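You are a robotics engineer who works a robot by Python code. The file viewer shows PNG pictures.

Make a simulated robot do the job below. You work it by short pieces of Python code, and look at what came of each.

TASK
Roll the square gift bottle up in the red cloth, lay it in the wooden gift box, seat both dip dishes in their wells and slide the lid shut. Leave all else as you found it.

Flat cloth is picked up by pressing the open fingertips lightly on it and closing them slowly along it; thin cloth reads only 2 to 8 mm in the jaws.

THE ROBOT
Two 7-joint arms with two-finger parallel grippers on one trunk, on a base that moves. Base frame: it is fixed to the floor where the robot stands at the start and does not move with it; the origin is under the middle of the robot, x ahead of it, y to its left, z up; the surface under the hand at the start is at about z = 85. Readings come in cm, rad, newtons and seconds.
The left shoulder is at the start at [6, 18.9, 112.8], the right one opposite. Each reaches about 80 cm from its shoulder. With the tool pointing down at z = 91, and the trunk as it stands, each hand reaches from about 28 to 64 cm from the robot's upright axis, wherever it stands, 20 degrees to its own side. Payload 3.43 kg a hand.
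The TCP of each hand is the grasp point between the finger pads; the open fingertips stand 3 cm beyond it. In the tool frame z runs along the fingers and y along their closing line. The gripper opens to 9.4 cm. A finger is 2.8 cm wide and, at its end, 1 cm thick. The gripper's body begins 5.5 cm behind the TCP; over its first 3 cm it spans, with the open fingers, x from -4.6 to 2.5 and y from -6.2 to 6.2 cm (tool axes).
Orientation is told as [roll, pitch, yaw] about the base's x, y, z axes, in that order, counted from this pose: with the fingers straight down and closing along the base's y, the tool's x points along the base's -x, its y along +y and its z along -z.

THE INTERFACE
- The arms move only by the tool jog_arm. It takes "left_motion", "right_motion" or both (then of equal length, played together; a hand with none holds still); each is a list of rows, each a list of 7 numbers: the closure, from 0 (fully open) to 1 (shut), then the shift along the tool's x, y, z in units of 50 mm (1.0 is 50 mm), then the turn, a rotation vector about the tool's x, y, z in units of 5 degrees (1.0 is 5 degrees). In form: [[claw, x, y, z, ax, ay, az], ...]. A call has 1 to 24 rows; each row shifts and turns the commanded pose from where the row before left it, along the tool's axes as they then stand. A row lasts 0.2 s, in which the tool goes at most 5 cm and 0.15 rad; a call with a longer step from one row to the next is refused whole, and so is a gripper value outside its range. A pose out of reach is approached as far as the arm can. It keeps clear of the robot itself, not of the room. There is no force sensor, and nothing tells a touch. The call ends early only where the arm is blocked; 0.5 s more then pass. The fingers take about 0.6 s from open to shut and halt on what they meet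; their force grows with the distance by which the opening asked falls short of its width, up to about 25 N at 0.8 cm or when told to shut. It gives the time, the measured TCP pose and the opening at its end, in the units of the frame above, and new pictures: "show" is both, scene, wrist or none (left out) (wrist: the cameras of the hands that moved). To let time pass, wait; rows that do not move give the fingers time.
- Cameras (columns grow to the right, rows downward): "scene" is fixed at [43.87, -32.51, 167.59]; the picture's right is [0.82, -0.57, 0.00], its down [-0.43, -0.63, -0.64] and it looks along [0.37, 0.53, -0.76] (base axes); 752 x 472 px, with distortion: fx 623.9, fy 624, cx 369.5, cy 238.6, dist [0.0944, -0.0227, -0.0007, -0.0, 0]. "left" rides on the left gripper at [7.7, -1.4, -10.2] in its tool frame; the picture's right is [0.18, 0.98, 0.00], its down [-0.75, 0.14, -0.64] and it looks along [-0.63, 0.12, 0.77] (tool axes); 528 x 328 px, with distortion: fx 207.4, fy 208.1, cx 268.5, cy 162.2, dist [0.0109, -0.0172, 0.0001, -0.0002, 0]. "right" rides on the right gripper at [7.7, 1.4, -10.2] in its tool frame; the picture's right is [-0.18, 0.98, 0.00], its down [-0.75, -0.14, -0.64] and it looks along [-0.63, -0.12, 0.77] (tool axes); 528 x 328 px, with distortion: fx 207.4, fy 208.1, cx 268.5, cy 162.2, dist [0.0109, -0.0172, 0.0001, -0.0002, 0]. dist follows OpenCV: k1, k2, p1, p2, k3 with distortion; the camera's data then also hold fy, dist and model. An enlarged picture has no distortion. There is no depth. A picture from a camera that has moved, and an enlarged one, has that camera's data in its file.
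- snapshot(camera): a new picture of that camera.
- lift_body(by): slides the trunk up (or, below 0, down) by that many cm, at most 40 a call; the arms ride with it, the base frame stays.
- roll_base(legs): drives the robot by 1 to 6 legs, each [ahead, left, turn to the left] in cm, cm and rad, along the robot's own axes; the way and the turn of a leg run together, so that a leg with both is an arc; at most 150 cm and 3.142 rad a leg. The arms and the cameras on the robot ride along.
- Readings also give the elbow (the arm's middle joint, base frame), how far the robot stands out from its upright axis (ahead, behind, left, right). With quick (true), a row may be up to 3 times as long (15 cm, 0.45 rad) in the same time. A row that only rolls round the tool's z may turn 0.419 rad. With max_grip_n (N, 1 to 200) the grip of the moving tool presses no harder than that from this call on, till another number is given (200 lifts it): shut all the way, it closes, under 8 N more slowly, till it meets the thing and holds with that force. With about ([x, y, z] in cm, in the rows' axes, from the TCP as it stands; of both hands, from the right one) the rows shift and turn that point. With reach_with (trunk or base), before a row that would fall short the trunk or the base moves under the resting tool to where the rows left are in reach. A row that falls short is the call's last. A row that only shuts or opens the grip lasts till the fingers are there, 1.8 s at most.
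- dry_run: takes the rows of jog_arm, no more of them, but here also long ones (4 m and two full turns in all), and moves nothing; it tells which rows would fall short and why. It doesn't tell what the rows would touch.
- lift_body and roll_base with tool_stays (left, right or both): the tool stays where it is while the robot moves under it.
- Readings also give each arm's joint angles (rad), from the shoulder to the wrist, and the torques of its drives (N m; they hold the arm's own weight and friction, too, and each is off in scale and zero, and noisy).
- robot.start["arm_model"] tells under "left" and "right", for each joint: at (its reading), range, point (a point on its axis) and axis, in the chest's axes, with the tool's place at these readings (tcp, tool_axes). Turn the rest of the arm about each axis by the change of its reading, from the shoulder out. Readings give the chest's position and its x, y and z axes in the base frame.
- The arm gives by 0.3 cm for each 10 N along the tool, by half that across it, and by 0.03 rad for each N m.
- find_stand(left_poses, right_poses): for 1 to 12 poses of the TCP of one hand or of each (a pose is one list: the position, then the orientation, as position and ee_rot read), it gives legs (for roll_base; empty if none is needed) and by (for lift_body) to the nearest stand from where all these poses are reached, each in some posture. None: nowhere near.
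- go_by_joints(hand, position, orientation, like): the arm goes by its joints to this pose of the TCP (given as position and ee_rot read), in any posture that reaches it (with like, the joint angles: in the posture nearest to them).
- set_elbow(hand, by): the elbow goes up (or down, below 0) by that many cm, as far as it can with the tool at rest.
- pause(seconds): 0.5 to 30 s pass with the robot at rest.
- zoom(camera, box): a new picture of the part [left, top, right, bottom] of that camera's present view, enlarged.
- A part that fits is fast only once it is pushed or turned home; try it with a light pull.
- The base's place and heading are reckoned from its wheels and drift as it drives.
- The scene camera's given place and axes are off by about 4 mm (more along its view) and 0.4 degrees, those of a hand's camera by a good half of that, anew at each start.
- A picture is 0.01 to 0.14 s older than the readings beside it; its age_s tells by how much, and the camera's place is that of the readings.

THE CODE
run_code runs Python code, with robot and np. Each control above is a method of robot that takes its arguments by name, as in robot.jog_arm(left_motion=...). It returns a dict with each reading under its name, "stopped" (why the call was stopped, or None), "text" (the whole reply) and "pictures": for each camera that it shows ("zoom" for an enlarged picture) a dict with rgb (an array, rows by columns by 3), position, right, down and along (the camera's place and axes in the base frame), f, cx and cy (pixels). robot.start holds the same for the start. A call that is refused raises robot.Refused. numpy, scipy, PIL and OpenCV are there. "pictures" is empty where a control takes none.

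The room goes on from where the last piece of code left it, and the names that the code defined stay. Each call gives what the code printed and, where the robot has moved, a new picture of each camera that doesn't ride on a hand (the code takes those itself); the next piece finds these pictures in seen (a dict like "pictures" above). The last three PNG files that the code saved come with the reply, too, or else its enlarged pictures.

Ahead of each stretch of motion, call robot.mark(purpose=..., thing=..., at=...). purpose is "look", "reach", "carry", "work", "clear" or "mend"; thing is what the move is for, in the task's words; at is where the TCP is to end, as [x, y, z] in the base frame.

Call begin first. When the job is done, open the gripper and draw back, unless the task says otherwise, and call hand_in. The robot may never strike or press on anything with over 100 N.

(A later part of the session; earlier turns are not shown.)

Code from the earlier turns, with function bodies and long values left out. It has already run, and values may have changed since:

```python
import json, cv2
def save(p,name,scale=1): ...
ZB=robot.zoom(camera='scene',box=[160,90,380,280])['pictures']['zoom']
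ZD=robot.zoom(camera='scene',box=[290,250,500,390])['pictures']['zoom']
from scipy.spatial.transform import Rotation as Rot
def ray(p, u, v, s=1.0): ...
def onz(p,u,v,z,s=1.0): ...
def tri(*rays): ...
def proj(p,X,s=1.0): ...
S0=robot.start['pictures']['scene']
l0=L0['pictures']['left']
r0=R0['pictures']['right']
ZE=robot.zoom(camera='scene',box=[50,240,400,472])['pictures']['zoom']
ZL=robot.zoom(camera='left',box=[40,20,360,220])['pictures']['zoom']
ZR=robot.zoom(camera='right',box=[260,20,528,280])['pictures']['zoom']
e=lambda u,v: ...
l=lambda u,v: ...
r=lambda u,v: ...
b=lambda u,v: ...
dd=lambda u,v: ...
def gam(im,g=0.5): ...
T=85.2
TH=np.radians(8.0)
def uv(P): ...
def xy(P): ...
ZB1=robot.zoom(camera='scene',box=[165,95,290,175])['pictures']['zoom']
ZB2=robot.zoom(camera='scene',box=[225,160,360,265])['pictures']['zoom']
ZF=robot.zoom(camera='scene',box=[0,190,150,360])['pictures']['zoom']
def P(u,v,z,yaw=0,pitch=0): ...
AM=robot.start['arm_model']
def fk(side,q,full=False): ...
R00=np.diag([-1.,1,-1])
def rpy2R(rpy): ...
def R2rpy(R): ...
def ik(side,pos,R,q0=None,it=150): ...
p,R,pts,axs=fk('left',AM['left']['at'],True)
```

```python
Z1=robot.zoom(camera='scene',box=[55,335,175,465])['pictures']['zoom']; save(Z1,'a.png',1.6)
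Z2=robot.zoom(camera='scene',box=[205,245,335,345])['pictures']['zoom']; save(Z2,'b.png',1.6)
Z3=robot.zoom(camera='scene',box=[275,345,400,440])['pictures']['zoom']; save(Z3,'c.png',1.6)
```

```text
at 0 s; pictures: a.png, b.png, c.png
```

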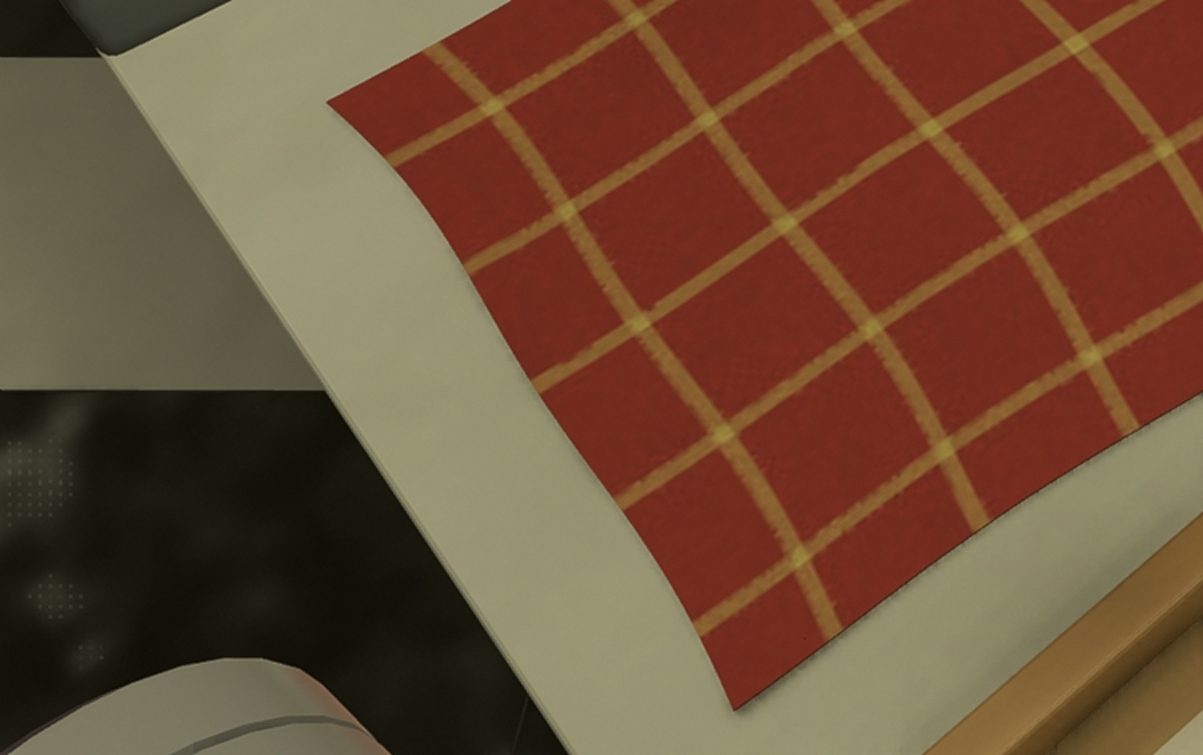

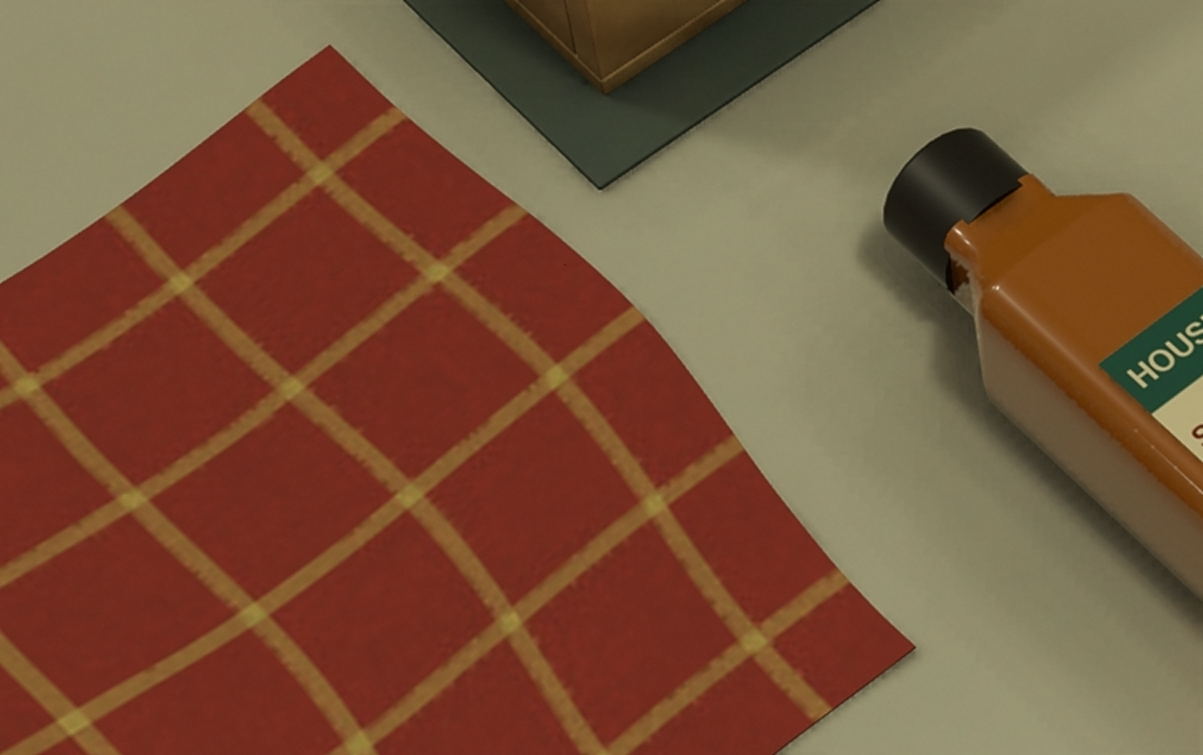

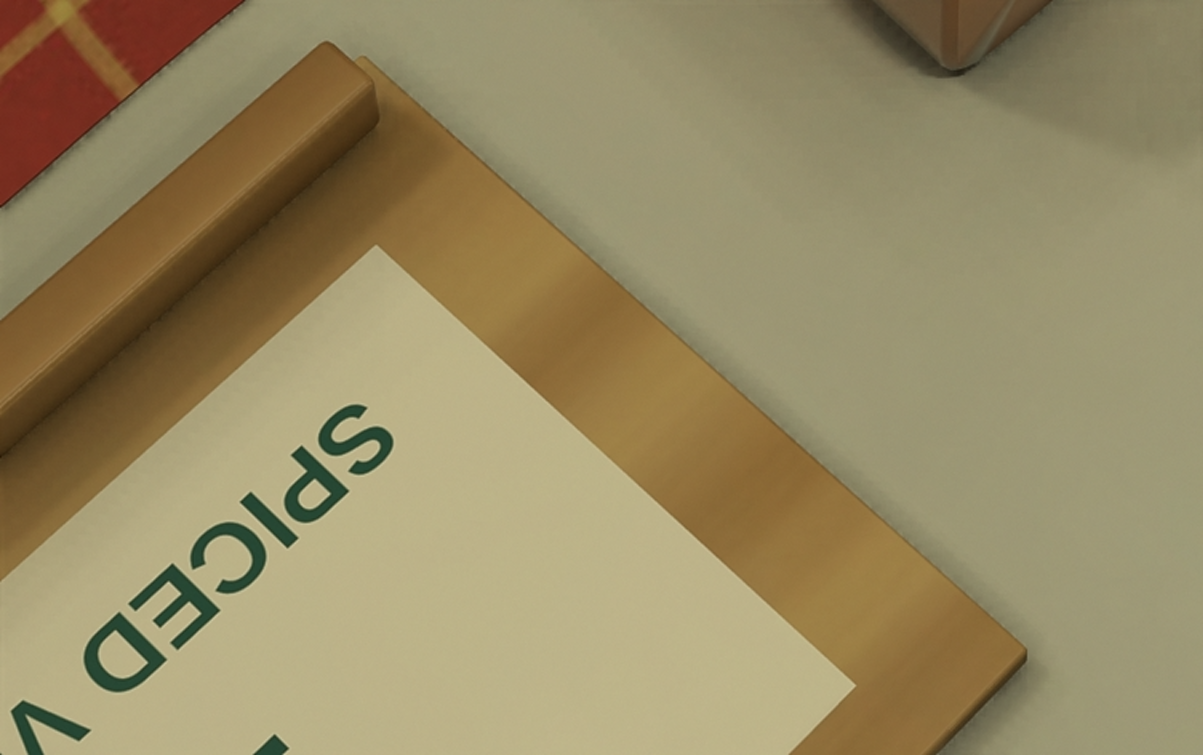

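```python
def rows_from(p0,R0_,seq):
    rows=[];p=np.array(p0,float);R=R0_
    for (pn,Rn,c) in seq:
        sh=R.T@(np.array(pn)-p)/5.0
        rv=Rot.from_matrix(R.T@Rn).as_rotvec()/np.radians(5)
        rows.append([float(np.clip(c,0,1)),*map(float,sh),*map(float,rv)])
        p=np.array(pn,float);R=Rn
    return rows
st=robot.start
CMD={s:[np.array(st[s+'_position'],float),rpy2R(st[s+'_ee_rot']),0.0] for s in ['left','right']}
CMD['left'][1]=R00.copy(); CMD['right'][1]=R00.copy()
def Rz(yaw,pitch=0,roll=0): return rpy2R([roll,pitch,yaw])
for x in [20,23,26,29]:
    lr=rows_from(CMD['left'][0],CMD['left'][1],[([x+6,12,98],Rz(-np.pi/2),0),([x,10.7,88.3],Rz(-np.pi/2),0.5)])
    rr=rows_from(CMD['right'][0],CMD['right'][1],[([x+6,-7,98],Rz(np.pi/2),0),([x,-5.3,88.3],Rz(np.pi/2),0.5)])
    try:
        d=robot.dry_run(left_motion=lr,right_motion=rr); print(x,d['text'])
    except Exception as ex: print(x,ex)
print(d.keys())
```

```text
20 left hand would fall short: row 2 (row 2: the arm would meet the robot's body; short by 4.4 cm and 0.0 rad; the last pose is in reach with the trunk moved by 10.0 cm; with reach_with the robot looks for a place from which the rows are in reach)
right hand would fall short: row 2 (row 2: the arm would meet the robot's body; short by 4.7 cm and 0.0 rad; the last pose is in reach with the trunk moved by 5.0 cm; with reach_with the robot looks for a place from which the rows are in reach)
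23 every row is in reach
26 every row is in reach
29 every row is in reach
dict_keys(['stopped', 'text', 'every row is in reach', 'pictures'])
at 0 s; pictures: scene
```

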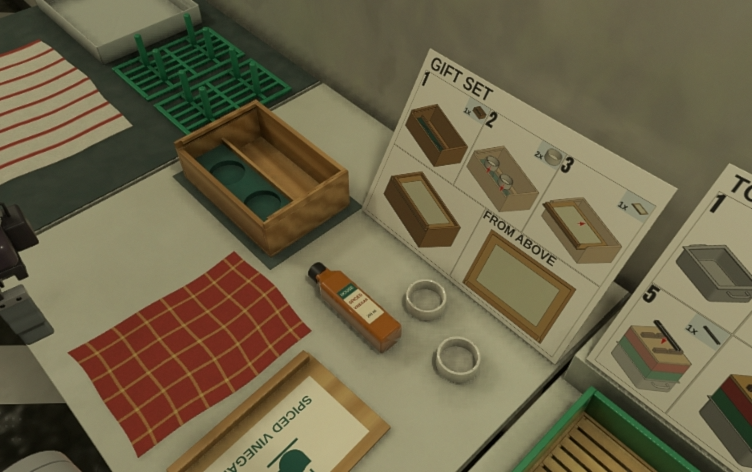

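```python
from scipy.optimize import least_squares
from scipy import ndimage as ndi
def ortho(p,u0,u1,v0,v1,z,res=0.05,off=None):
    # picture: up = +u, left = +v
    us=np.arange(u1,u0,-res); vs=np.arange(v1,v0,-res)
    U,V=np.meshgrid(us,vs,indexing='ij')
    c,s=np.cos(TH),np.sin(TH)
    X=np.stack([c*U-s*V,s*U+c*V,np.full_like(U,z)],-1).reshape(-1,3)
    q=proj(p,X).reshape(*U.shape,2).astype(np.float32)
    return cv2.remap(p['rgb'],q[...,0],q[...,1],cv2.INTER_CUBIC),us,vs
def crossings(p,guess,z=85.3,rad=1.5):
    im,us,vs=ortho(p,34,70,1,31,z)
    g=im[...,1].astype(float)/(im[...,0].astype(float)+1)
    a=ndi.gaussian_filter(g,(12,3));b_=ndi.gaussian_filter(g,(3,12))
    sc=np.minimum(a,b_)+0.5*(a+b_)
    out={}
    for k,(u,v) in guess.items():
        i=int((us[0]-u)/0.05);j=int((vs[0]-v)/0.05);n=int(rad/0.05)
        w=sc[i-n:i+n+1,j-n:j+n+1]; ii,jj=np.unravel_index(w.argmax(),w.shape)
        if min(ii,jj)==0 or max(ii,jj)==2*n: continue
        i+=ii-n;j+=jj-n
        patch=im[i-14:i+15,j-14:j+15].astype(float)
        red=(patch[...,0]>1.25*patch[...,2]+15).mean()
        if red<0.97: continue
        out[k]=(us[i],vs[j])
    return out,im,us,vs
# rough crossings in ZE (scale 1.6)
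G=[[(357,618),(314,549),(267,486),(227,423),(186,365)],[(438,558),(398,490),(349,432),(306,373),(266,317)],[(519,505),(478,436),(429,378),(383,323),(342,268)],[(599,457),(560,390),(511,331),(462,278),(415,225)],[(675,406),(635,340),(589,284),(537,233),(489,185)],[(740,350),(701,288),(657,233),(605,185),(557,139)],[(806,297),(765,237),(720,181),(670,135),(619,92)]]
guess={(i,j):uv(onz(ZE,*G[i][j],85.3,1.6))[:2] for i in range(7) for j in range(5)}
cs,im1,us,vs=crossings(ZE,guess,rad=0.6); cl,im2,_,_=crossings(ZL,guess,rad=1.2); cr,im3,_,_=crossings(ZR,guess,rad=1.2)
ims=[]
for im,c in [(im1,cs),(im2,cl),(im3,cr)]:
    im=im.copy()
    for k,(u,v) in c.items(): cv2.circle(im,(int((vs[0]-v)/0.05),int((us[0]-u)/0.05)),3,(0,0,255),-1)
    ims.append(im)
save(np.hstack(ims),'a.png')
print(len(cs),len(cl),len(cr))
for k in [(0,0),(0,4),(3,2),(6,0),(6,4)]: print(k,[np.round(c.get(k,(0,0)),2) for c in (cs,cl,cr)])
```

```text
35 35 24
(0, 0) [array([41.  ,  7.85]), array([40.45,  7.25]), array([40.1,  7.6])]
(0, 4) [array([41.4, 23.7]), array([40.9 , 22.95]), array([0, 0])]
(3, 2) [array([53.3 , 15.25]), array([52.7 , 14.45]), array([52.35, 14.9 ])]
(6, 0) [array([64.55,  7.5 ]), array([63.75,  6.7 ]), array([0, 0])]
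(6, 4) [array([64.9, 23.4]), array([64.1 , 22.45]), array([0, 0])]
at 0 s; pictures: a.png
```

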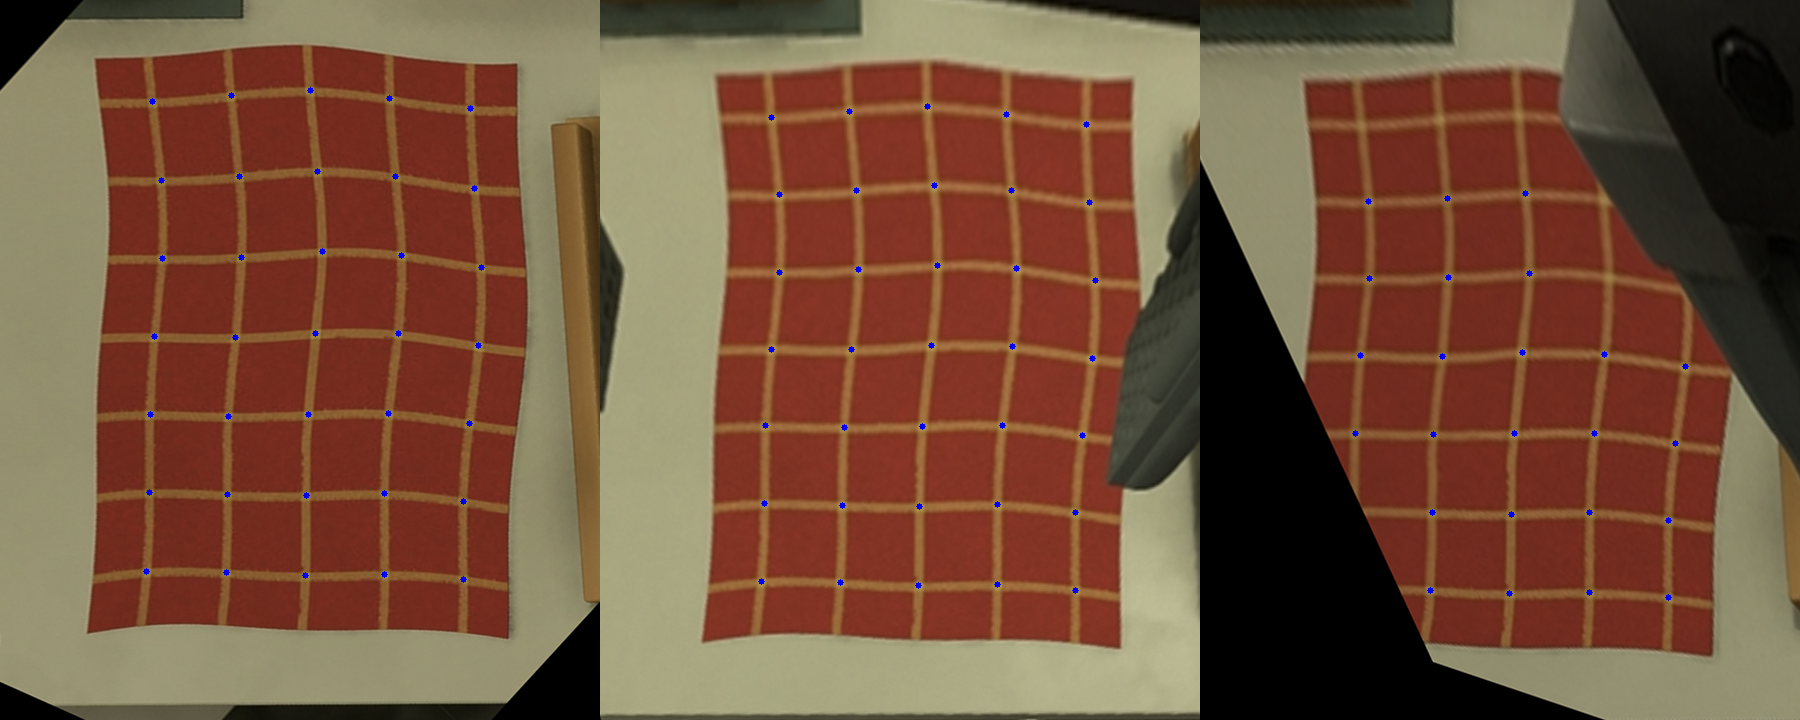

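```python
# observations: (point id, camera name, stand, picture dict, pixel(u,v at scale 1), sigma in rad)
OBS=[]; PLANE={}
def add(pid,cam,stand,p,u,v,s=1.0,sig=None):
    o,d=ray(p,u,v,s)
    A=np.array([p['right'],p['down'],p['along']],float)
    dc=A@d
    OBS.append(dict(pid=pid,cam=cam,stand=stand,o=o,A=A,xy=dc[:2]/dc[2],sig=sig or (0.0006 if cam=='scene' else 0.002),key=(cam,tuple(np.round(o,2)))))
for c,p,cam in [(cs,ZE,'scene'),(cl,ZL,'left'),(cr,ZR,'right')]:
    for k,(u,v) in c.items():
        if (k[0]%2==0 or k[0]==5) and k[1]%2==0:
            px=proj(p,xy([u,v,85.3]))[0]; add(('g',)+k,cam,0,p,*px); PLANE[('g',)+k]=0.2
add('matNR','scene',0,ZB,599,714,1.6); add('matNR','left',0,ZL,749,555,2); add('matNR','right',0,ZR,832,431,2); PLANE['matNR']=0.15
add('lidNR','left',0,ZL,75,139,2); add('lidNR','right',0,ZR,350,262,2)
add('lidNL','left',0,ZL,409,132,2); add('lidNL','right',0,ZR,625,162,2)
add('labNR','left',0,ZL,136,192,2); add('labNR','right',0,ZR,386,287,2)
add('boxTFR','scene',0,ZB2,1000,78,1.6); add('boxTFR','right',0,ZR,872,621,2,0.004)
add('boxBNR','scene',0,ZB2,446,699,1.6); add('boxBNR','right',0,ZR,857,441,2,0.004)
def corrected(o,A,cam,stand,par,pic=None):
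    c=par['cam'][cam]
    o2=o+A.T@c[:3]; A2=Rot.from_rotvec(c[3:]).as_matrix()@A
    if cam!='scene':
        if pic is not None:
            o2=o2+pic[:3]; A2=A2@Rot.from_rotvec(pic[3:]).as_matrix().T
        if stand>0:
            dx,dy,dth=par['stand'][stand]; Rm=Rot.from_rotvec([0,0,dth]).as_matrix(); c0=np.array([60,20,0.])
            o2=Rm@(o2-c0)+c0+[dx,dy,0]; A2=A2@Rm.T
    return o2,A2
FIXZ={}
def BA(verbose=True):
    pids=sorted({o['pid'] for o in OBS},key=str); stands=sorted({o['stand'] for o in OBS if o['stand']>0}); keys=sorted({o['key'] for o in OBS if o['cam']!='scene'})
    X0=[]
    for pid in pids:
        rs=[(o['o'],(o['A'].T@np.r_[o['xy'],1])/np.linalg.norm(np.r_[o['xy'],1])) for o in OBS if o['pid']==pid]
        X0.append(tri(*rs)[0] if len({tuple(np.round(r_[0])) for r_ in rs})>1 else rs[0][0]+rs[0][1]*(85.3-rs[0][0][2])/rs[0][1][2])
    def unpack(x):
        par={'cam':{c:x[6*i:6*i+6] for i,c in enumerate(['scene','left','right'])},'T':x[18]}
        n=19; par['stand']={s:x[n+3*i:n+3*i+3] for i,s in enumerate(stands)}; n+=3*len(stands)
        par['pic']={k:x[n+6*i:n+6*i+6] for i,k in enumerate(keys)}; n+=6*len(keys)
        par['X']={p:x[n+3*i:n+3*i+3] for i,p in enumerate(pids)}
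        return par
    def res(x):
        par=unpack(x);r_=[];cache={}
        for o in OBS:
            if o['key'] not in cache: cache[o['key']]=corrected(o['o'],o['A'],o['cam'],o['stand'],par,par['pic'].get(o['key']))
            o2,A2=cache[o['key']]
            c=A2@(par['X'][o['pid']]-o2); r_+=list((c[:2]/c[2]-o['xy'])/o['sig'])
        r_+=list(par['cam']['scene']/[.3,.3,.6,.005,.005,.005])
        for c in ['left','right']: r_+=list(par['cam'][c]/[.17,.17,.3,.003,.003,.003])
        for k in keys: r_+=list(par['pic'][k]/[.04,.04,.04,.001,.001,.001])
        for s in stands: r_+=list(par['stand'][s]/[1,1,.02])
        for p,h in PLANE.items():
            if p in par['X']: r_.append((par['X'][p][2]-par['T']-h)/0.05)
        if 'T' in FIXZ: r_.append((par['T']-FIXZ['T'])/0.05)
        return np.array(r_)
    x0=np.r_[np.zeros(18),85.1,np.zeros(3*len(stands)+6*len(keys)),np.ravel(X0)]
    sol=least_squares(res,x0,loss='soft_l1',f_scale=2,x_scale='jac',max_nfev=40); par=unpack(sol.x)
    if verbose:
        cov=np.linalg.pinv(sol.jac.T@sol.jac)
        print('T',round(par['T'],2),'+-',round(np.sqrt(cov[18,18]),2),'rms',np.sqrt(np.mean(sol.fun[:2*len(OBS)]**2)).round(2))
        for c,v in par['cam'].items(): print(c,v.round(4))
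        for c,v in par['stand'].items(): print('stand',c,v.round(4))
        for i,o in enumerate(OBS):
            if np.abs(sol.fun[2*i:2*i+2]).max()>3: print('outlier',o['pid'],o['cam'],sol.fun[2*i:2*i+2].round(1))
    return par
PAR=BA()
def cal(p,cam,stand=0):
    A=np.array([p['right'],p['down'],p['along']],float); o=np.array(p['position'],float)
    o2,A2=corrected(o,A,cam,stand if stand in PAR['stand'] else 0,PAR,PAR['pic'].get((cam,tuple(np.round(o,2)))))
    q=dict(p);q['position']=o2;q['right'],q['down'],q['along']=A2;return q
for k,v in PAR['X'].items():
    if isinstance(k,str) or k in [('g',0,0),('g',0,4),('g',6,0),('g',6,4)]: print(k,uv(v).round(2))
```

```text
T 84.99 +- 0.32 rms 0.38
scene [-0.0621  0.2311  0.029   0.0059  0.0016 -0.0011]
left [ 1.092e-01 -6.130e-02 -1.273e-01  1.000e-04 -3.000e-03 -1.000e-04]
right [-0.0319  0.1607  0.162   0.0012  0.0031 -0.0004]
('g', 0, 0) [40.39  7.42 85.18]
('g', 0, 4) [40.79 23.19 85.19]
('g', 6, 0) [63.82  6.97 85.19]
('g', 6, 4) [64.16 22.78 85.19]
boxBNR [69.92 20.07 85.57]
boxTFR [87.64 20.48 93.57]
labNR [ 42.02 -14.31  85.66]
lidNL [38.6   0.4  85.34]
lidNR [ 39.61 -16.05  85.48]
matNR [68.42 18.3  85.14]
at 0 s; pictures: none, as the robot has not moved
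```

```python
def fitmodel(obs,names,x0,prior=None,verbose=True):
    def res(x):
        d=dict(zip(names,x));r_=[]
        for (p,u,v,s,f) in obs:
            X=f(d); r_+=list((proj(p,X,s)[0]-[u,v])/(p['f']*s)*np.linalg.norm(X-p['position']))
        for k,(m,sg) in (prior or {}).items(): r_.append((d[k]-m)/sg*0.03)
        return np.array(r_)
    sol=least_squares(res,x0); d=dict(zip(names,sol.x))
    if verbose: print({k:round(float(v),3) for k,v in d.items()}); print('res cm',np.abs(sol.fun[:2*len(obs)]).reshape(-1,2).max(1).round(2))
    return d
def loc(d,a,b_,z):
    c,s=np.cos(d['yaw']),np.sin(d['yaw'])
    return xy([d['u']+c*a-s*b_,d['v']+s*a+c*b_,z])
def boxobs(b1,b2):
    zb=PAR['T']+0.15
    return [(b1,867,43,1.6,lambda d:loc(d,d['W'],d['L']/2,zb+d['H'])),
 (b1,101,447,1.6,lambda d:loc(d,0,d['L']/2,zb+d['H'])),
 (b1,110,457,1.6,lambda d:loc(d,0,d['L']/2-d['t1'],zb+d['H'])),
 (b1,118,506,1.6,lambda d:loc(d,0,d['L']/2,zb+d['hg'])),
 (b1,168,429,1.6,lambda d:loc(d,d['lead'],d['L']/2-d['t1'],zb+d['H'])),
 (b1,178,439,1.6,lambda d:loc(d,d['lead'],d['L']/2-d['t'],zb+d['H'])),
 (b1,186,468,1.6,lambda d:loc(d,d['lead'],d['L']/2-d['t'],zb+d['hl'])),
 (b1,144,529,1.6,lambda d:loc(d,0,d['L']/2-d['t'],zb+d['hf'])),
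 (b1,182,508,1.6,lambda d:loc(d,d['t'],d['L']/2-d['t'],zb+d['hf'])),
 (b1,542,411,1.6,lambda d:loc(d,d['d0'],d['L']/2-d['t'],zb+d['hd'])),
 (b1,563,400,1.6,lambda d:loc(d,d['d1'],d['L']/2-d['t'],zb+d['hd'])),
 (b1,551,459,1.6,lambda d:loc(d,d['d0'],d['L']/2-d['t'],zb+d['hfoam'])),
 (b1,913,387,1.6,lambda d:loc(d,d['W']-d['t'],d['L']/2-d['t'],zb+d['hfloor'])),
 (b1,862,83,1.6,lambda d:loc(d,d['W']-d['t'],d['L']/2-d['t'],zb+d['H'])),
 (b2,1000,78,1.6,lambda d:loc(d,d['W'],-d['L']/2,zb+d['H'])),
 (b2,398,463,1.6,lambda d:loc(d,0,-d['L']/2,zb+d['H'])),
 (b2,386,453,1.6,lambda d:loc(d,0,-d['L']/2+d['t1'],zb+d['H'])),
 (b2,405,502,1.6,lambda d:loc(d,0,-d['L']/2,zb+d['hg'])),
 (b2,446,699,1.6,lambda d:loc(d,0,-d['L']/2,zb)),
 (b2,1008,323,1.6,lambda d:loc(d,d['W'],-d['L']/2,zb)),
 (b2,417,412,1.6,lambda d:loc(d,d['lead'],-d['L']/2+d['t'],zb+d['H'])),
 (b2,947,75,1.6,lambda d:loc(d,d['W']-d['t'],-d['L']/2+d['t'],zb+d['H']))]
BN=['u','v','yaw','L','W','H','t','t1','hg','hl','hf','lead','d0','d1','hd','hfoam','hfloor']
BX0=[70,33,0,26,18,8,1,.5,6.5,7.2,6.5,1.6,8,8.6,4,2,.6]
BOX=fitmodel(boxobs(cal(ZB1,'scene'),cal(ZB2,'scene')),BN,BX0)
zd=cal(ZD,'scene'); T=PAR['T']
# wells
zb_=cal(ZB,'scene'); z2=cal(ZB2,'scene')
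def circ(p,pts,z,s=1.6):
    Q=np.array([uv(onz(p,u,v,z,s))[:2] for u,v in pts]); A=np.c_[2*Q,np.ones(len(Q))]; sol=np.linalg.lstsq(A,(Q**2).sum(1),rcond=None)[0]
    r_=np.sqrt(sol[2]+sol[0]**2+sol[1]**2); return sol[:2].round(2),round(r_,2),(np.linalg.norm(Q-sol[:2],axis=1)-r_).round(2)
zf=T+0.15+BOX['hfoam']
print('well L',circ(z2,[(9,85),(30,45),(90,13),(160,5),(230,28),(262,80),(245,125),(190,168),(125,181)],zf))
print('well R',circ(z2,[(252,303),(275,262),(335,226),(410,217),(480,240),(516,295),(505,338)],zf))
for h in [2.6,3.0,3.4]:
    print(h,'dish1 rim',circ(zd,[(663,248),(690,188),(770,157),(850,185),(880,248),(850,308),(775,336),(695,310)],T+h),'dish2',circ(zd,[(827,570),(855,500),(935,466),(1025,495),(1061,570),(1030,640),(950,672),(862,641)],T+h))
print('dish bottoms',uv(onz(zd,775,382,T,1.6)),uv(onz(zd,945,716,T,1.6)))
for h in [3.9,4.1,4.3]:
    print(h,'label',[uv(onz(zd,*q,T+h,1.6))[:2].round(2) for q in [(285,231),(363,177),(543,337),(465,400)]])
    print('  body',[uv(onz(zd,*q,T+h,1.6))[:2].round(2) for q in [(200,180),(308,112),(637,405),(527,487)]], 'bottom',uv(onz(zd,527,565,T,1.6))[:2].round(2),'cap',uv(onz(zd,160,100,T+h/2,1.6))[:2].round(2))
```

```text
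{'u': 69.95, 'v': 33.281, 'yaw': 0.006, 'L': 25.924, 'W': 17.607, 'H': 8.46, 't': 0.843, 't1': 0.364, 'hg': 7.057, 'hl': 7.811, 'hf': 6.999, 'lead': 1.173, 'd0': 8.447, 'd1': 8.964, 'hd': 4.838, 'hfoam': 3.613, 'hfloor': 0.537}
res cm [0.01 0.02 0.03 0.04 0.04 0.04 0.04 0.   0.01 0.02 0.01 0.03 0.02 0.08
 0.03 0.04 0.01 0.03 0.04 0.03 0.03 0.05]
well L (array([74.54, 38.59]), np.float64(3.19), array([-0.07,  0.09,  0.02, -0.04, -0.05,  0.03,  0.01,  0.05, -0.05]))
well R (array([74.68, 28.29]), np.float64(3.17), array([-0.02,  0.03,  0.01, -0.03, -0.01,  0.03, -0.02]))
2.6 dish1 rim (array([82.33, -3.63]), np.float64(3.09), array([ 0.01, -0.1 ,  0.  ,  0.09,  0.  , -0.09, -0.  ,  0.09])) dish2 (array([ 78.26, -13.96]), np.float64(3.1), array([ 0.01, -0.1 , -0.03,  0.12, -0.  , -0.11, -0.01,  0.11]))
3.0 dish1 rim (array([82.11, -3.81]), np.float64(3.08), array([ 0.01, -0.1 ,  0.  ,  0.08,  0.  , -0.09, -0.  ,  0.09])) dish2 (array([ 78.06, -14.08]), np.float64(3.09), array([ 0.01, -0.1 , -0.03,  0.12, -0.  , -0.11, -0.01,  0.11]))
3.4 dish1 rim (array([81.89, -3.98]), np.float64(3.06), array([ 0.01, -0.1 ,  0.  ,  0.08,  0.  , -0.09, -0.  ,  0.09])) dish2 (array([ 77.86, -14.21]), np.float64(3.07), array([ 0.01, -0.1 , -0.03,  0.12, -0.  , -0.11, -0.01,  0.11]))
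dish bottoms [80.40557443 -5.88419899 84.98526884] [ 76.23439047 -16.21486228  84.98526884]
3.9 label [array([71.86,  5.41]), array([74.72,  5.32]), array([74.78, -2.09]), array([71.83, -2.13])]
  body [array([71.23,  8.39]), array([75.08,  8.14]), array([75.16, -5.4 ]), array([71.22, -5.24])] bottom [71.15 -5.38] cap [73.03 12.62]
4.1 label [array([71.78,  5.3 ]), array([74.63,  5.21]), array([74.69, -2.18]), array([71.75, -2.22])]
  body [array([71.15,  8.27]), array([74.99,  8.02]), array([75.07, -5.48]), array([71.14, -5.32])] bottom [71.15 -5.38] cap [72.99 12.55]
4.3 label [array([71.69,  5.19]), array([74.54,  5.1 ]), array([74.6 , -2.27]), array([71.67, -2.31])]
  body [array([71.06,  8.16]), array([74.89,  7.9 ]), array([74.97, -5.57]), array([71.05, -5.41])] bottom [71.15 -5.38] cap [72.94 12.49]
at 0 s; pictures: none, as the robot has not moved
```

```python
ZG=robot.zoom(camera='left',box=[80,85,230,230])['pictures']['zoom']; save(gam(ZG['rgb'],0.55),'a.png',2)
def toolpt(p,side_pos,side_R,u,v,s,xplane=1.4):
    o,d=ray(p,u,v,s); o=side_R.T@(o-side_pos); d=side_R.T@d
    return o+d*(xplane-o[0])/d[0]
pL=np.array(st['left_position']);RL=rpy2R(st['left_ee_rot'])
for q in [(545,277),(500,271),(457,330),(425,332),(297,492),(270,494),(231,553)]:
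    print(q,toolpt(ZL,pL,RL,*q,2).round(2))
z3=cal(Z3,'scene'); ze=cal(ZE,'scene'); zl=cal(ZL,'left'); zr=cal(ZR,'right')
T=PAR['T']
LID=fitmodel([
 (z3,1027,651,1.6,lambda d:loc(d,d['L']/2,-d['W'],T+d['t'])),
 (z3,364,55,1.6,lambda d:loc(d,d['L']/2,0,T+d['t'])),
 (z3,326,39,1.6,lambda d:loc(d,d['Lb']/2,-d['b0'],T+d['hb'])),
 (z3,374,80,1.6,lambda d:loc(d,d['Lb']/2,-d['b1'],T+d['hb'])),
 (z3,379,121,1.6,lambda d:loc(d,d['Lb']/2,-d['b1'],T+d['t'])),
 (ze,411,741,1.6,lambda d:loc(d,-d['Lb']/2,-d['b0'],T+d['hb'])),
 (zl,75,139,2,lambda d:loc(d,-d['L']/2,-d['W'],T+d['t'])),
 (zl,409,132,2,lambda d:loc(d,-d['L']/2,0,T+d['t'])),
 (zr,350,262,2,lambda d:loc(d,-d['L']/2,-d['W'],T+d['t'])),
 (zr,625,162,2,lambda d:loc(d,-d['L']/2,0,T+d['t']))],['u','v','yaw','L','W','t','Lb','b0','b1','hb'],[51,1,0.05,25,16.5,.5,23,0,1.5,2],prior={'b0':(0,0.1)})
```

```text
(545, 277) [ 1.4  -4.54  2.31]
(500, 271) [ 1.4  -5.4   2.23]
(457, 330) [ 1.4  -5.39 -0.21]
(425, 332) [ 1.4  -5.83 -0.43]
(297, 492) [ 1.4  -5.81 -4.43]
(270, 494) [ 1.4  -6.07 -4.52]
(231, 553) [ 1.4  -5.96 -5.45]
{'u': 50.951, 'v': 1.237, 'yaw': 0.067, 'L': 24.837, 'W': 16.549, 't': 0.445, 'Lb': 23.282, 'b0': -0.003, 'b1': 1.18, 'hb': 2.011}
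res cm [0.03 0.04 0.03 0.03 0.04 0.06 0.05 0.05 0.07 0.07]
at 0 s; pictures: a.png
```

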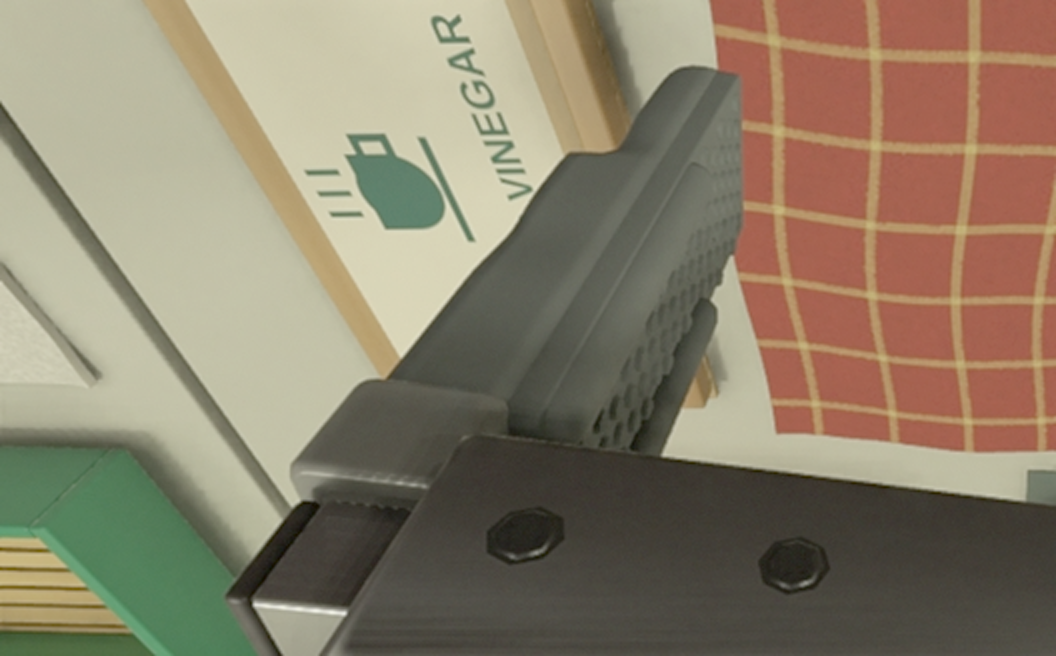

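```python
u0,v0=14.5,13
rel=lambda u,v,z:[u-u0,v-v0,z]
path=[(46,97),(40.5,92),(40.5,88),(42,88),(43,93),(47,98),(53,96),(56,92)]
lr=rows_from(CMD['left'][0],CMD['left'][1],[(rel(u,23.0,z),Rz(-np.pi/2),0.5) for u,z in path])
rr=rows_from(CMD['right'][0],CMD['right'][1],[(rel(u,7.5,z),Rz(np.pi/2),0.5) for u,z in path])
print(robot.dry_run(left_motion=lr,right_motion=rr)['text'])
rr=rows_from(CMD['right'][0],CMD['right'][1],[(rel(u,v,z),Rz(np.pi/2),0.2) for u,v,z in [(68,2,98),(73.1,2,95),(73.1,2,89),(73.1,2,93),(51,13,93),(51,13,89)]])
print(robot.dry_run(right_motion=rr)['text'])
```

```text
every row is in reach
right hand would fall short: row 2 (row 2: joint 6 at its end (1 is at the shoulder); short by 0.9 cm and 0.0 rad; another posture of the arm reaches the last pose; with reach_with the robot looks for a place from which the rows are in reach)
at 0 s; pictures: scene
```

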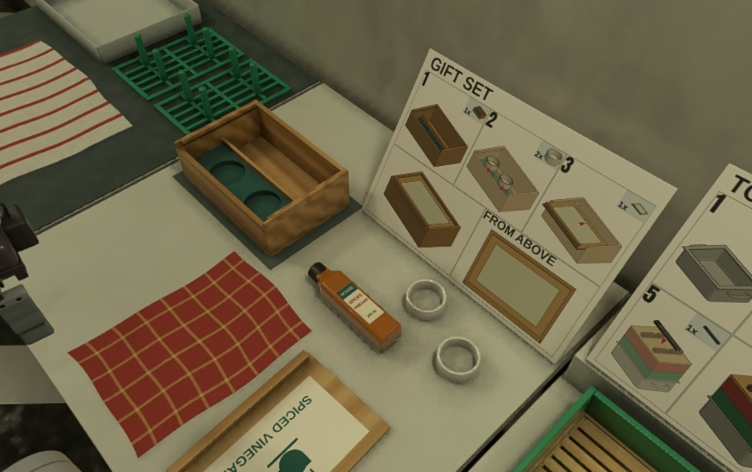

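```python
for u0,lift in [(17,0),(16,6),(17,6)]:
    rel=lambda u,v,z:[u-u0,v-v0,z-lift]
    lr=rows_from(CMD['left'][0],CMD['left'][1],[(rel(u,23.0,z),Rz(-np.pi/2),0.5) for u,z in path])
    rr=rows_from(CMD['right'][0],CMD['right'][1],[(rel(u,7.5,z),Rz(np.pi/2),0.5) for u,z in path])
    print(u0,lift,robot.dry_run(left_motion=lr,right_motion=rr)['text'])
    rr=rows_from(CMD['right'][0],CMD['right'][1],[(rel(u,v,z),Rz(np.pi/2),0.2) for u,v,z in [(68,2,98),(73.1,2,96),(73.1,2,89),(73.1,2,93),(51,13,93),(51,13,89)]])
    print(robot.dry_run(right_motion=rr)['text'])
```

```text
17 0 every row is in reach
every row is in reach
16 6 every row is in reach
every row is in reach
17 6 every row is in reach
every row is in reach
at 0 s; pictures: scene
```

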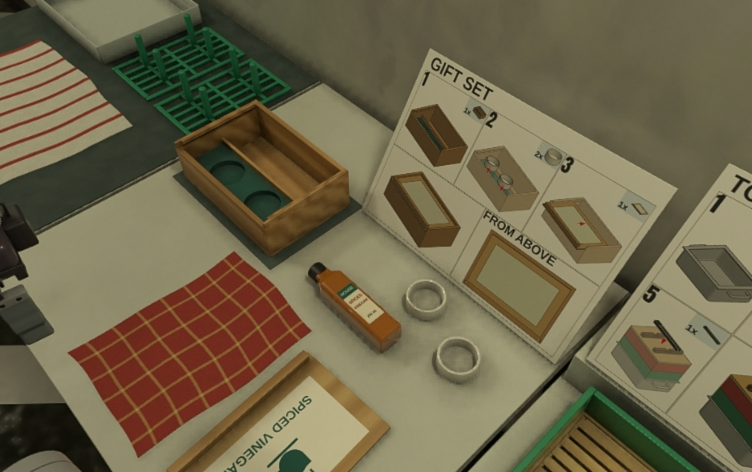

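```python
robot.mark(purpose='reach',thing='square gift bottle',at=[float(x) for x in xy([73.1,2,89.0])])
r1=robot.lift_body(by=6)
tgt=xy([16.5,13])[:2]; h=TH/2
leg=np.array([[np.cos(h),np.sin(h)],[-np.sin(h),np.cos(h)]])@tgt
r2=robot.roll_base(legs=[[float(leg[0]),float(leg[1]),float(TH)]])
print(r1['text']);print(r2['text'])
LAST=r2
l1=robot.snapshot(camera='left')['pictures']['left']; r1_=robot.snapshot(camera='right')['pictures']['right']
save(l1,'a.png',2); save(r1_,'b.png',2)
```

```text
t: 1.3
left_position: [34.68, 22.41, 116.72]
left_ee_rot: [0.001, 0.001, 0.001]
left_finger_gap: 9.39
left_joint angles: [0.122, -0.042, 0.168, 2.058, 0.0, 0.96, -0.122]
left_joint torques: [0.1, -6.61, -6.93, -5.67, 0.03, 0.1, 0.0]
left_elbow: [10.83, 19.32, 150.09]
right_position: [33.49, -10.4, 109.65]
right_ee_rot: [-0.002, 0.001, 0.0]
right_finger_gap: 9.4
right_joint angles: [-0.298, 0.021, 0.295, 2.126, 0.0, 0.702, 0.298]
right_joint torques: [-0.19, -5.29, -9.51, -3.15, 0.04, 0.06, 0.02]
right_elbow: [14.32, -16.34, 148.67]
trunk travel left (down, up): [-76.0, 23.0]
robot x, y, heading: [-0.1, -0.25, -0.005]
stands out: [39.4, 23.0, 28.7, 27.0]
chest position: [0.27, -0.01, 118.66]
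chest axes: [[1.0, 0.0, -0.001], [0.0, 1.0, -0.0003], [0.001, 0.0003, 1.0]]
t: 3.4
left_position: [46.11, 42.15, 116.75]
left_ee_rot: [-0.002, 0.001, 0.137]
left_finger_gap: 9.39
left_joint angles: [0.122, -0.042, 0.168, 2.056, 0.0, 0.962, -0.124]
left_joint torques: [-0.2, -6.5, -6.83, -5.2, 0.06, 0.08, 0.01]
left_elbow: [22.55, 35.47, 150.04]
right_position: [49.48, 9.43, 109.69]
right_ee_rot: [-0.001, 0.003, 0.139]
right_finger_gap: 9.4
right_joint angles: [-0.302, 0.023, 0.293, 2.124, 0.0, 0.703, 0.302]
right_joint torques: [-0.17, -5.42, -9.22, -2.95, 0.01, 0.04, 0.02]
right_elbow: [31.19, 0.6, 148.66]
trunk travel left (down, up): [-76.0, 23.0]
robot x, y, heading: [14.7, 14.91, 0.138]
stands out: [39.5, 25.1, 28.8, 27.0]
chest position: [15.01, 15.15, 118.7]
chest axes: [[0.9906, 0.1368, -0.0019], [-0.1368, 0.9906, -0.0012], [0.0017, 0.0014, 1.0]]
at 3 s; pictures: scene, a.png, b.png
```

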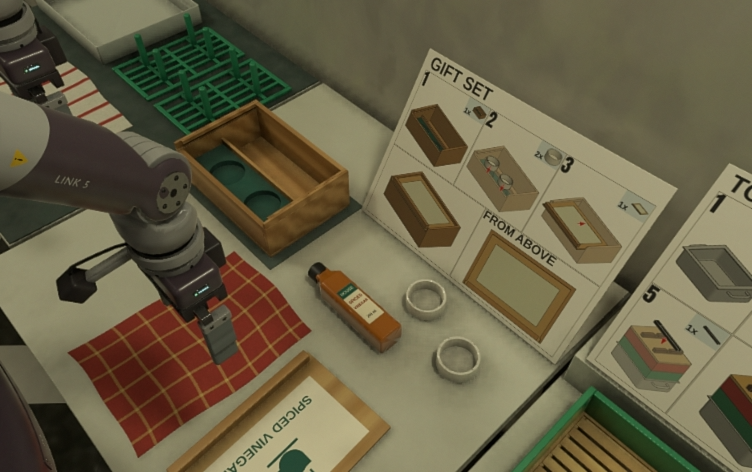

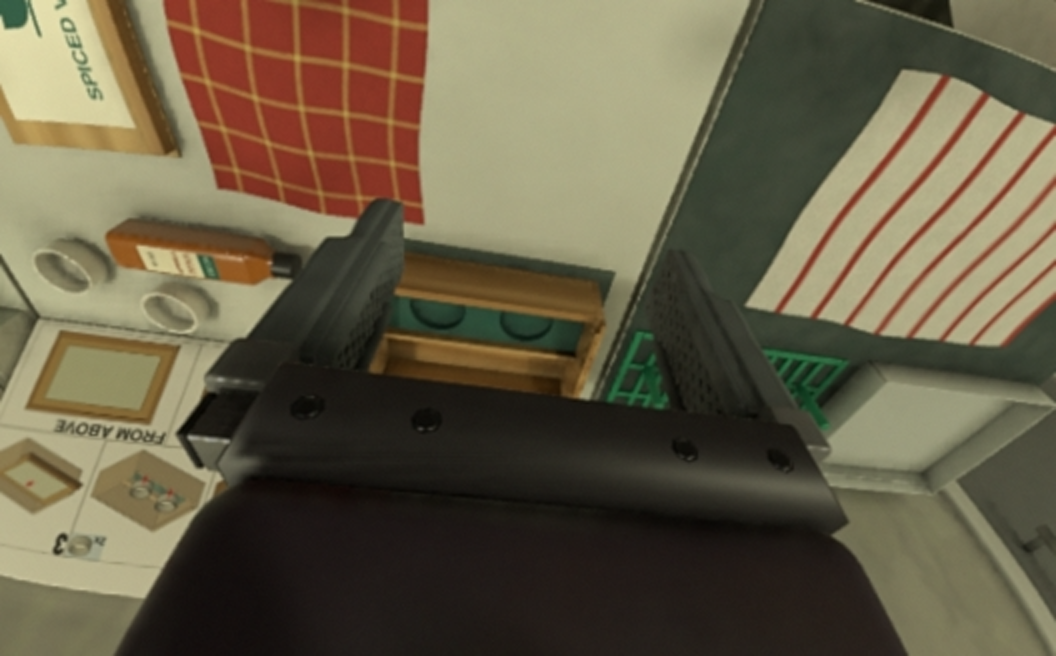

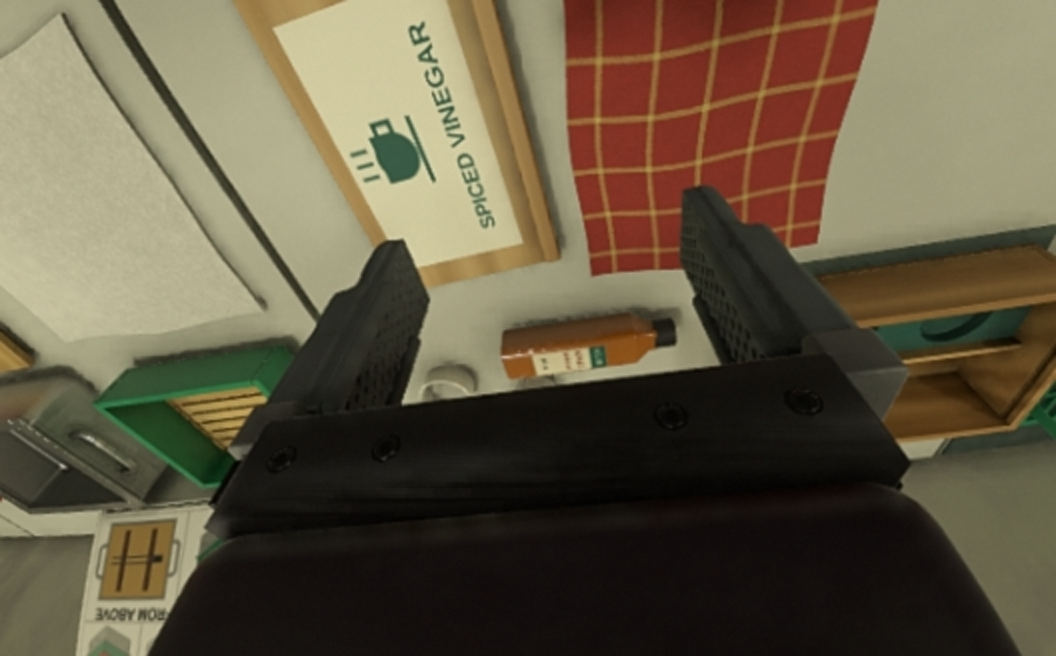

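```python
zl1=robot.zoom(camera='left',box=[0,0,330,205])['pictures']['zoom']; zr1=robot.zoom(camera='right',box=[130,0,460,205])['pictures']['zoom']
guess2={k:uv(onz(cal(ZE,'scene'),*proj(ZE,xy([*c,85.3]))[0],85.2))[:2] for k,c in cs.items()}
def visible(p,g):
    out={}
    for k,c in g.items():
        q=proj(p,xy([*c,85.2]))[0]
        if 12<q[0]<p['rgb'].shape[1]-12 and 12<q[1]<p['rgb'].shape[0]-12: out[k]=c
    return out
ims=[]
for p,cam in [(zl1,'left'),(zr1,'right')]:
    c,im,us,vs=crossings(p,visible(p,guess2),rad=1.2)
    im=im.copy()
    for k,(u,v) in c.items():
        cv2.circle(im,(int((vs[0]-v)/0.05),int((us[0]-u)/0.05)),3,(0,0,255),-1)
        if ('g',)+k in PLANE: add(('g',)+k,cam,1,p,*proj(p,xy([u,v,85.3]))[0])
    ims.append(im)
save(np.hstack(ims),'a.png'); save(zl1,'b.png',2); save(zr1,'c.png',2)
PAR=BA()
```

```text
T 85.0 +- 0.32 rms 0.36
scene [-0.0423  0.2638 -0.051   0.0056  0.0017 -0.001 ]
left [ 0.0881 -0.0456 -0.2147 -0.0008 -0.0027  0.    ]
right [-0.0011  0.1343  0.2286  0.0019  0.0023 -0.0008]
stand 1 [ 0.0091 -0.0402  0.0023]
at 3 s; pictures: a.png, b.png, c.png
```

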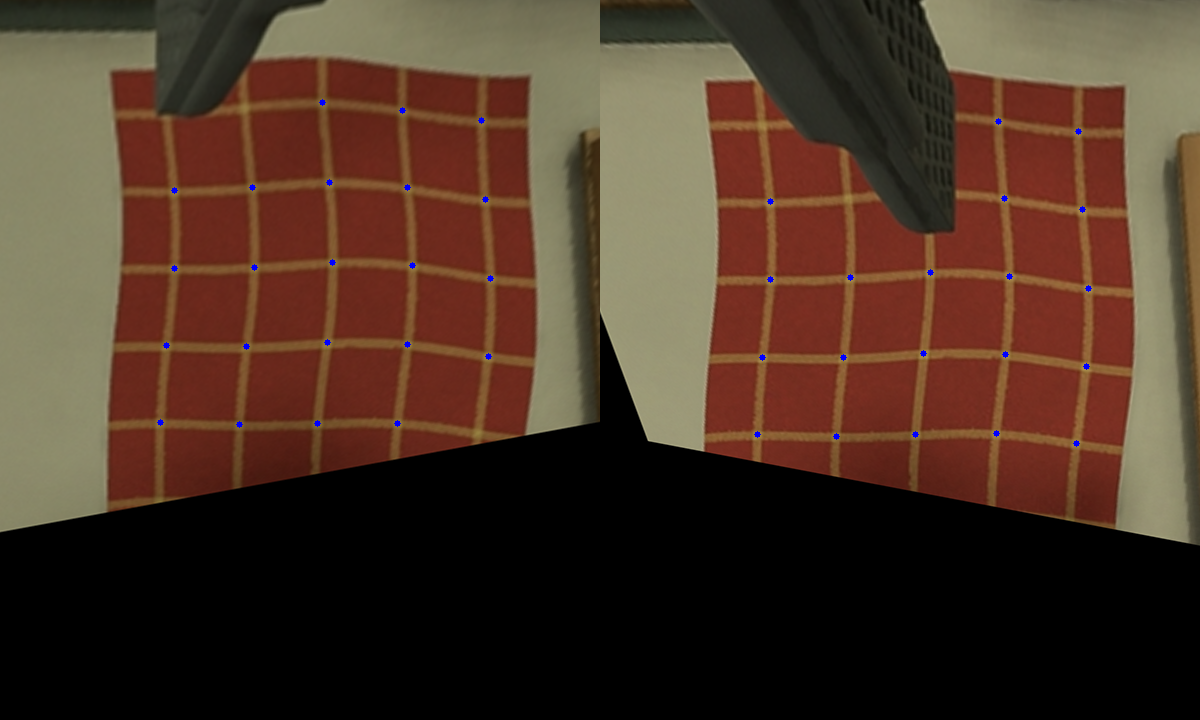

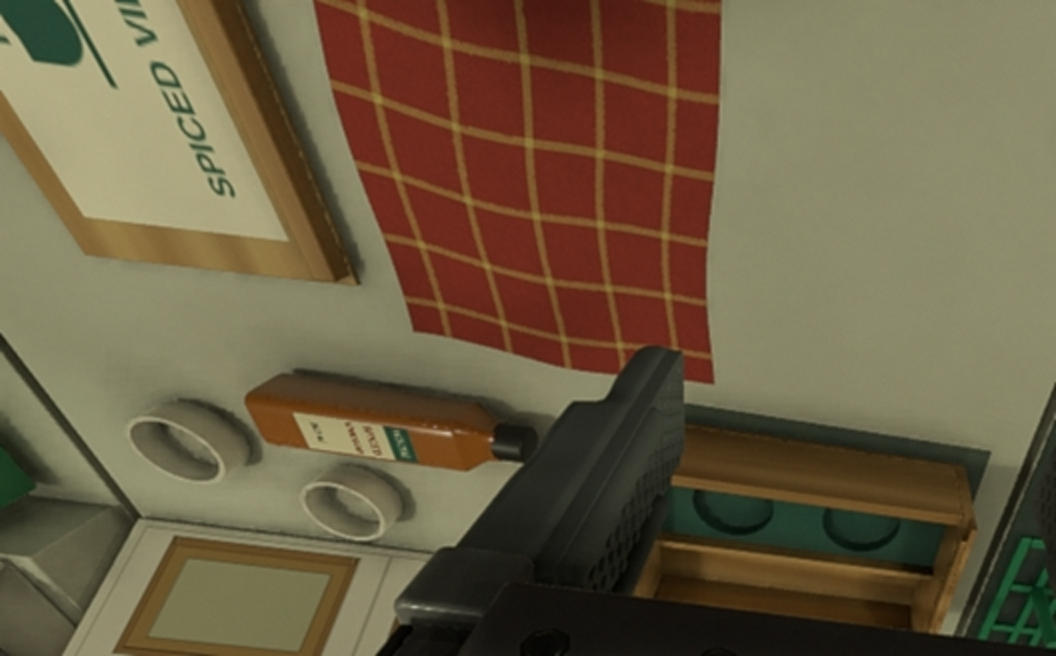

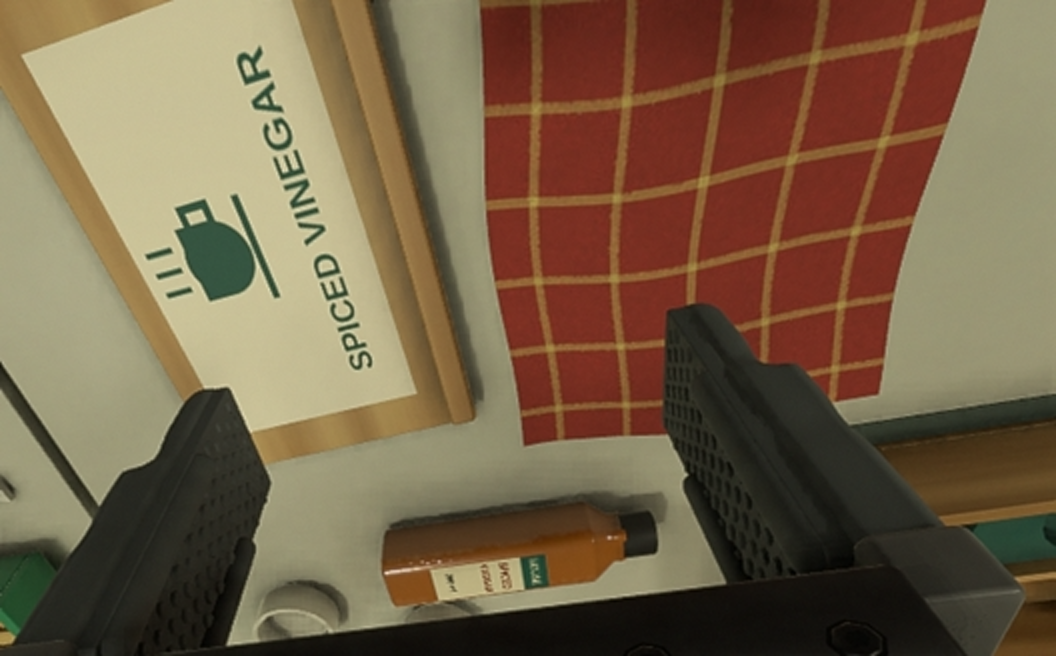

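```python
from scipy.interpolate import PchipInterpolator
KEYS=['u','v','z','yaw','pitch','roll','gap']
def Rof(s): return Rot.from_euler('z',TH).as_matrix()@Rot.from_euler('y',s['pitch'],degrees=True).as_matrix()@Rot.from_euler('x',s['roll'],degrees=True).as_matrix()@Rot.from_euler('z',s['yaw'],degrees=True).as_matrix()@R00
def meas(side,r=None):
    r=r or LAST
    p=uv(r[side+'_position']); M=Rot.from_euler('z',-TH).as_matrix()@rpy2R(r[side+'_ee_rot'])@R00
    pitch,roll,yaw=Rot.from_matrix(M).as_euler('YXZ',degrees=True)
    return dict(u=p[0],v=p[1],z=p[2],yaw=yaw,pitch=pitch,roll=roll,gap=r[side+'_finger_gap'])
def fmt(s): return ' '.join(f"{k}={s[k]:.2f}" for k in KEYS)
C={s:meas(s) for s in ['left','right']}
for s in C: C[s]['gap']=9.4
def track(side,keys,n,ease=True):
    ts=[0];vals=[dict(C[side])]
    for t,k in keys:
        d=dict(vals[-1]);d.update(k);ts.append(t);vals.append(d)
    if ts[-1]<n: ts.append(n);vals.append(dict(vals[-1]))
    Y=np.array([[d[k] for k in KEYS] for d in vals]);ts=np.array(ts,float)
    if ease: ts=np.r_[-1,ts,n+1];Y=np.vstack([Y[0],Y,Y[-1]])
    f=PchipInterpolator(ts,Y) if len(ts)>2 else (lambda t: Y[0]+(Y[1]-Y[0])*t/ts[1])
    return [dict(zip(KEYS,map(float,f(t)))) for t in range(1,n+1)]
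def mkrows(side,states):
    s0=C[side]
    return rows_from(xy([s0['u'],s0['v'],s0['z']]),Rof(s0),[(xy([s['u'],s['v'],s['z']]),Rof(s),1-s['gap']/9.4) for s in states])
def go(left=None,right=None,dry=False,ease=True,raw=False,**kw):
    global LAST
    plans={k:v for k,v in [('left',left),('right',right)] if v}
    if raw: sts=plans
    else:
        n=int(max(v[-1][0] for v in plans.values())); sts={k:track(k,v,n,ease) for k,v in plans.items()}
    rows={k+'_motion':mkrows(k,v) for k,v in sts.items()}
    mx=max(np.linalg.norm(np.array(r_)[:,1:4],axis=1).max()*5 for r_ in rows.values()); mr=max(np.linalg.norm(np.array(r_)[:,4:],axis=1).max()*5 for r_ in rows.values())
    d=robot.dry_run(**rows)
    if dry or not d['every row is in reach']:
        print('DRY',d['text'],'max step',round(mx,2),'deg',round(mr,1)); return False
    r=robot.jog_arm(**rows,**kw); LAST=r
    for k,v in sts.items(): C[k]=dict(v[-1])
    print('t',r['t'],'stopped',r['stopped'])
    for k in sts:
        print(k,'cmd ',fmt(C[k])); print(k,'meas',fmt(meas(k)),'tq',r[k+'_joint torques'])
    if r['stopped']: print(r['text'])
    return r
def snap(cam): return robot.snapshot(camera=cam)['pictures'][cam]
def zoom(cam,box): return robot.zoom(camera=cam,box=[int(x) for x in box])['pictures']['zoom']
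def mark(purpose,thing,u,v,z): robot.mark(purpose=purpose,thing=thing,at=[round(float(x),1) for x in xy([u,v,z])])
print(fmt(C['left']));print(fmt(C['right']))
mark('reach','square gift bottle',73.1,2.2,88.8)
r=go(right=[(9,dict(u=68,v=2.2,z=100.5,yaw=62,pitch=0,roll=0,gap=7.6)),(15,dict(u=73.1,v=2.2,z=94.5,yaw=90,gap=7.0))],show='wrist')
if r:
    rp=r['pictures']['right']; save(rp,'a.png',2); print(r['text'])
```

```text
u=51.53 v=35.32 z=116.75 yaw=-0.15 pitch=0.06 roll=-0.11 gap=9.40
u=50.31 v=2.45 z=109.69 yaw=-0.04 pitch=0.17 roll=-0.06 gap=9.40
DRY every row is in reach max step 3.0 deg 9.2
at 3 s; pictures: scene
```

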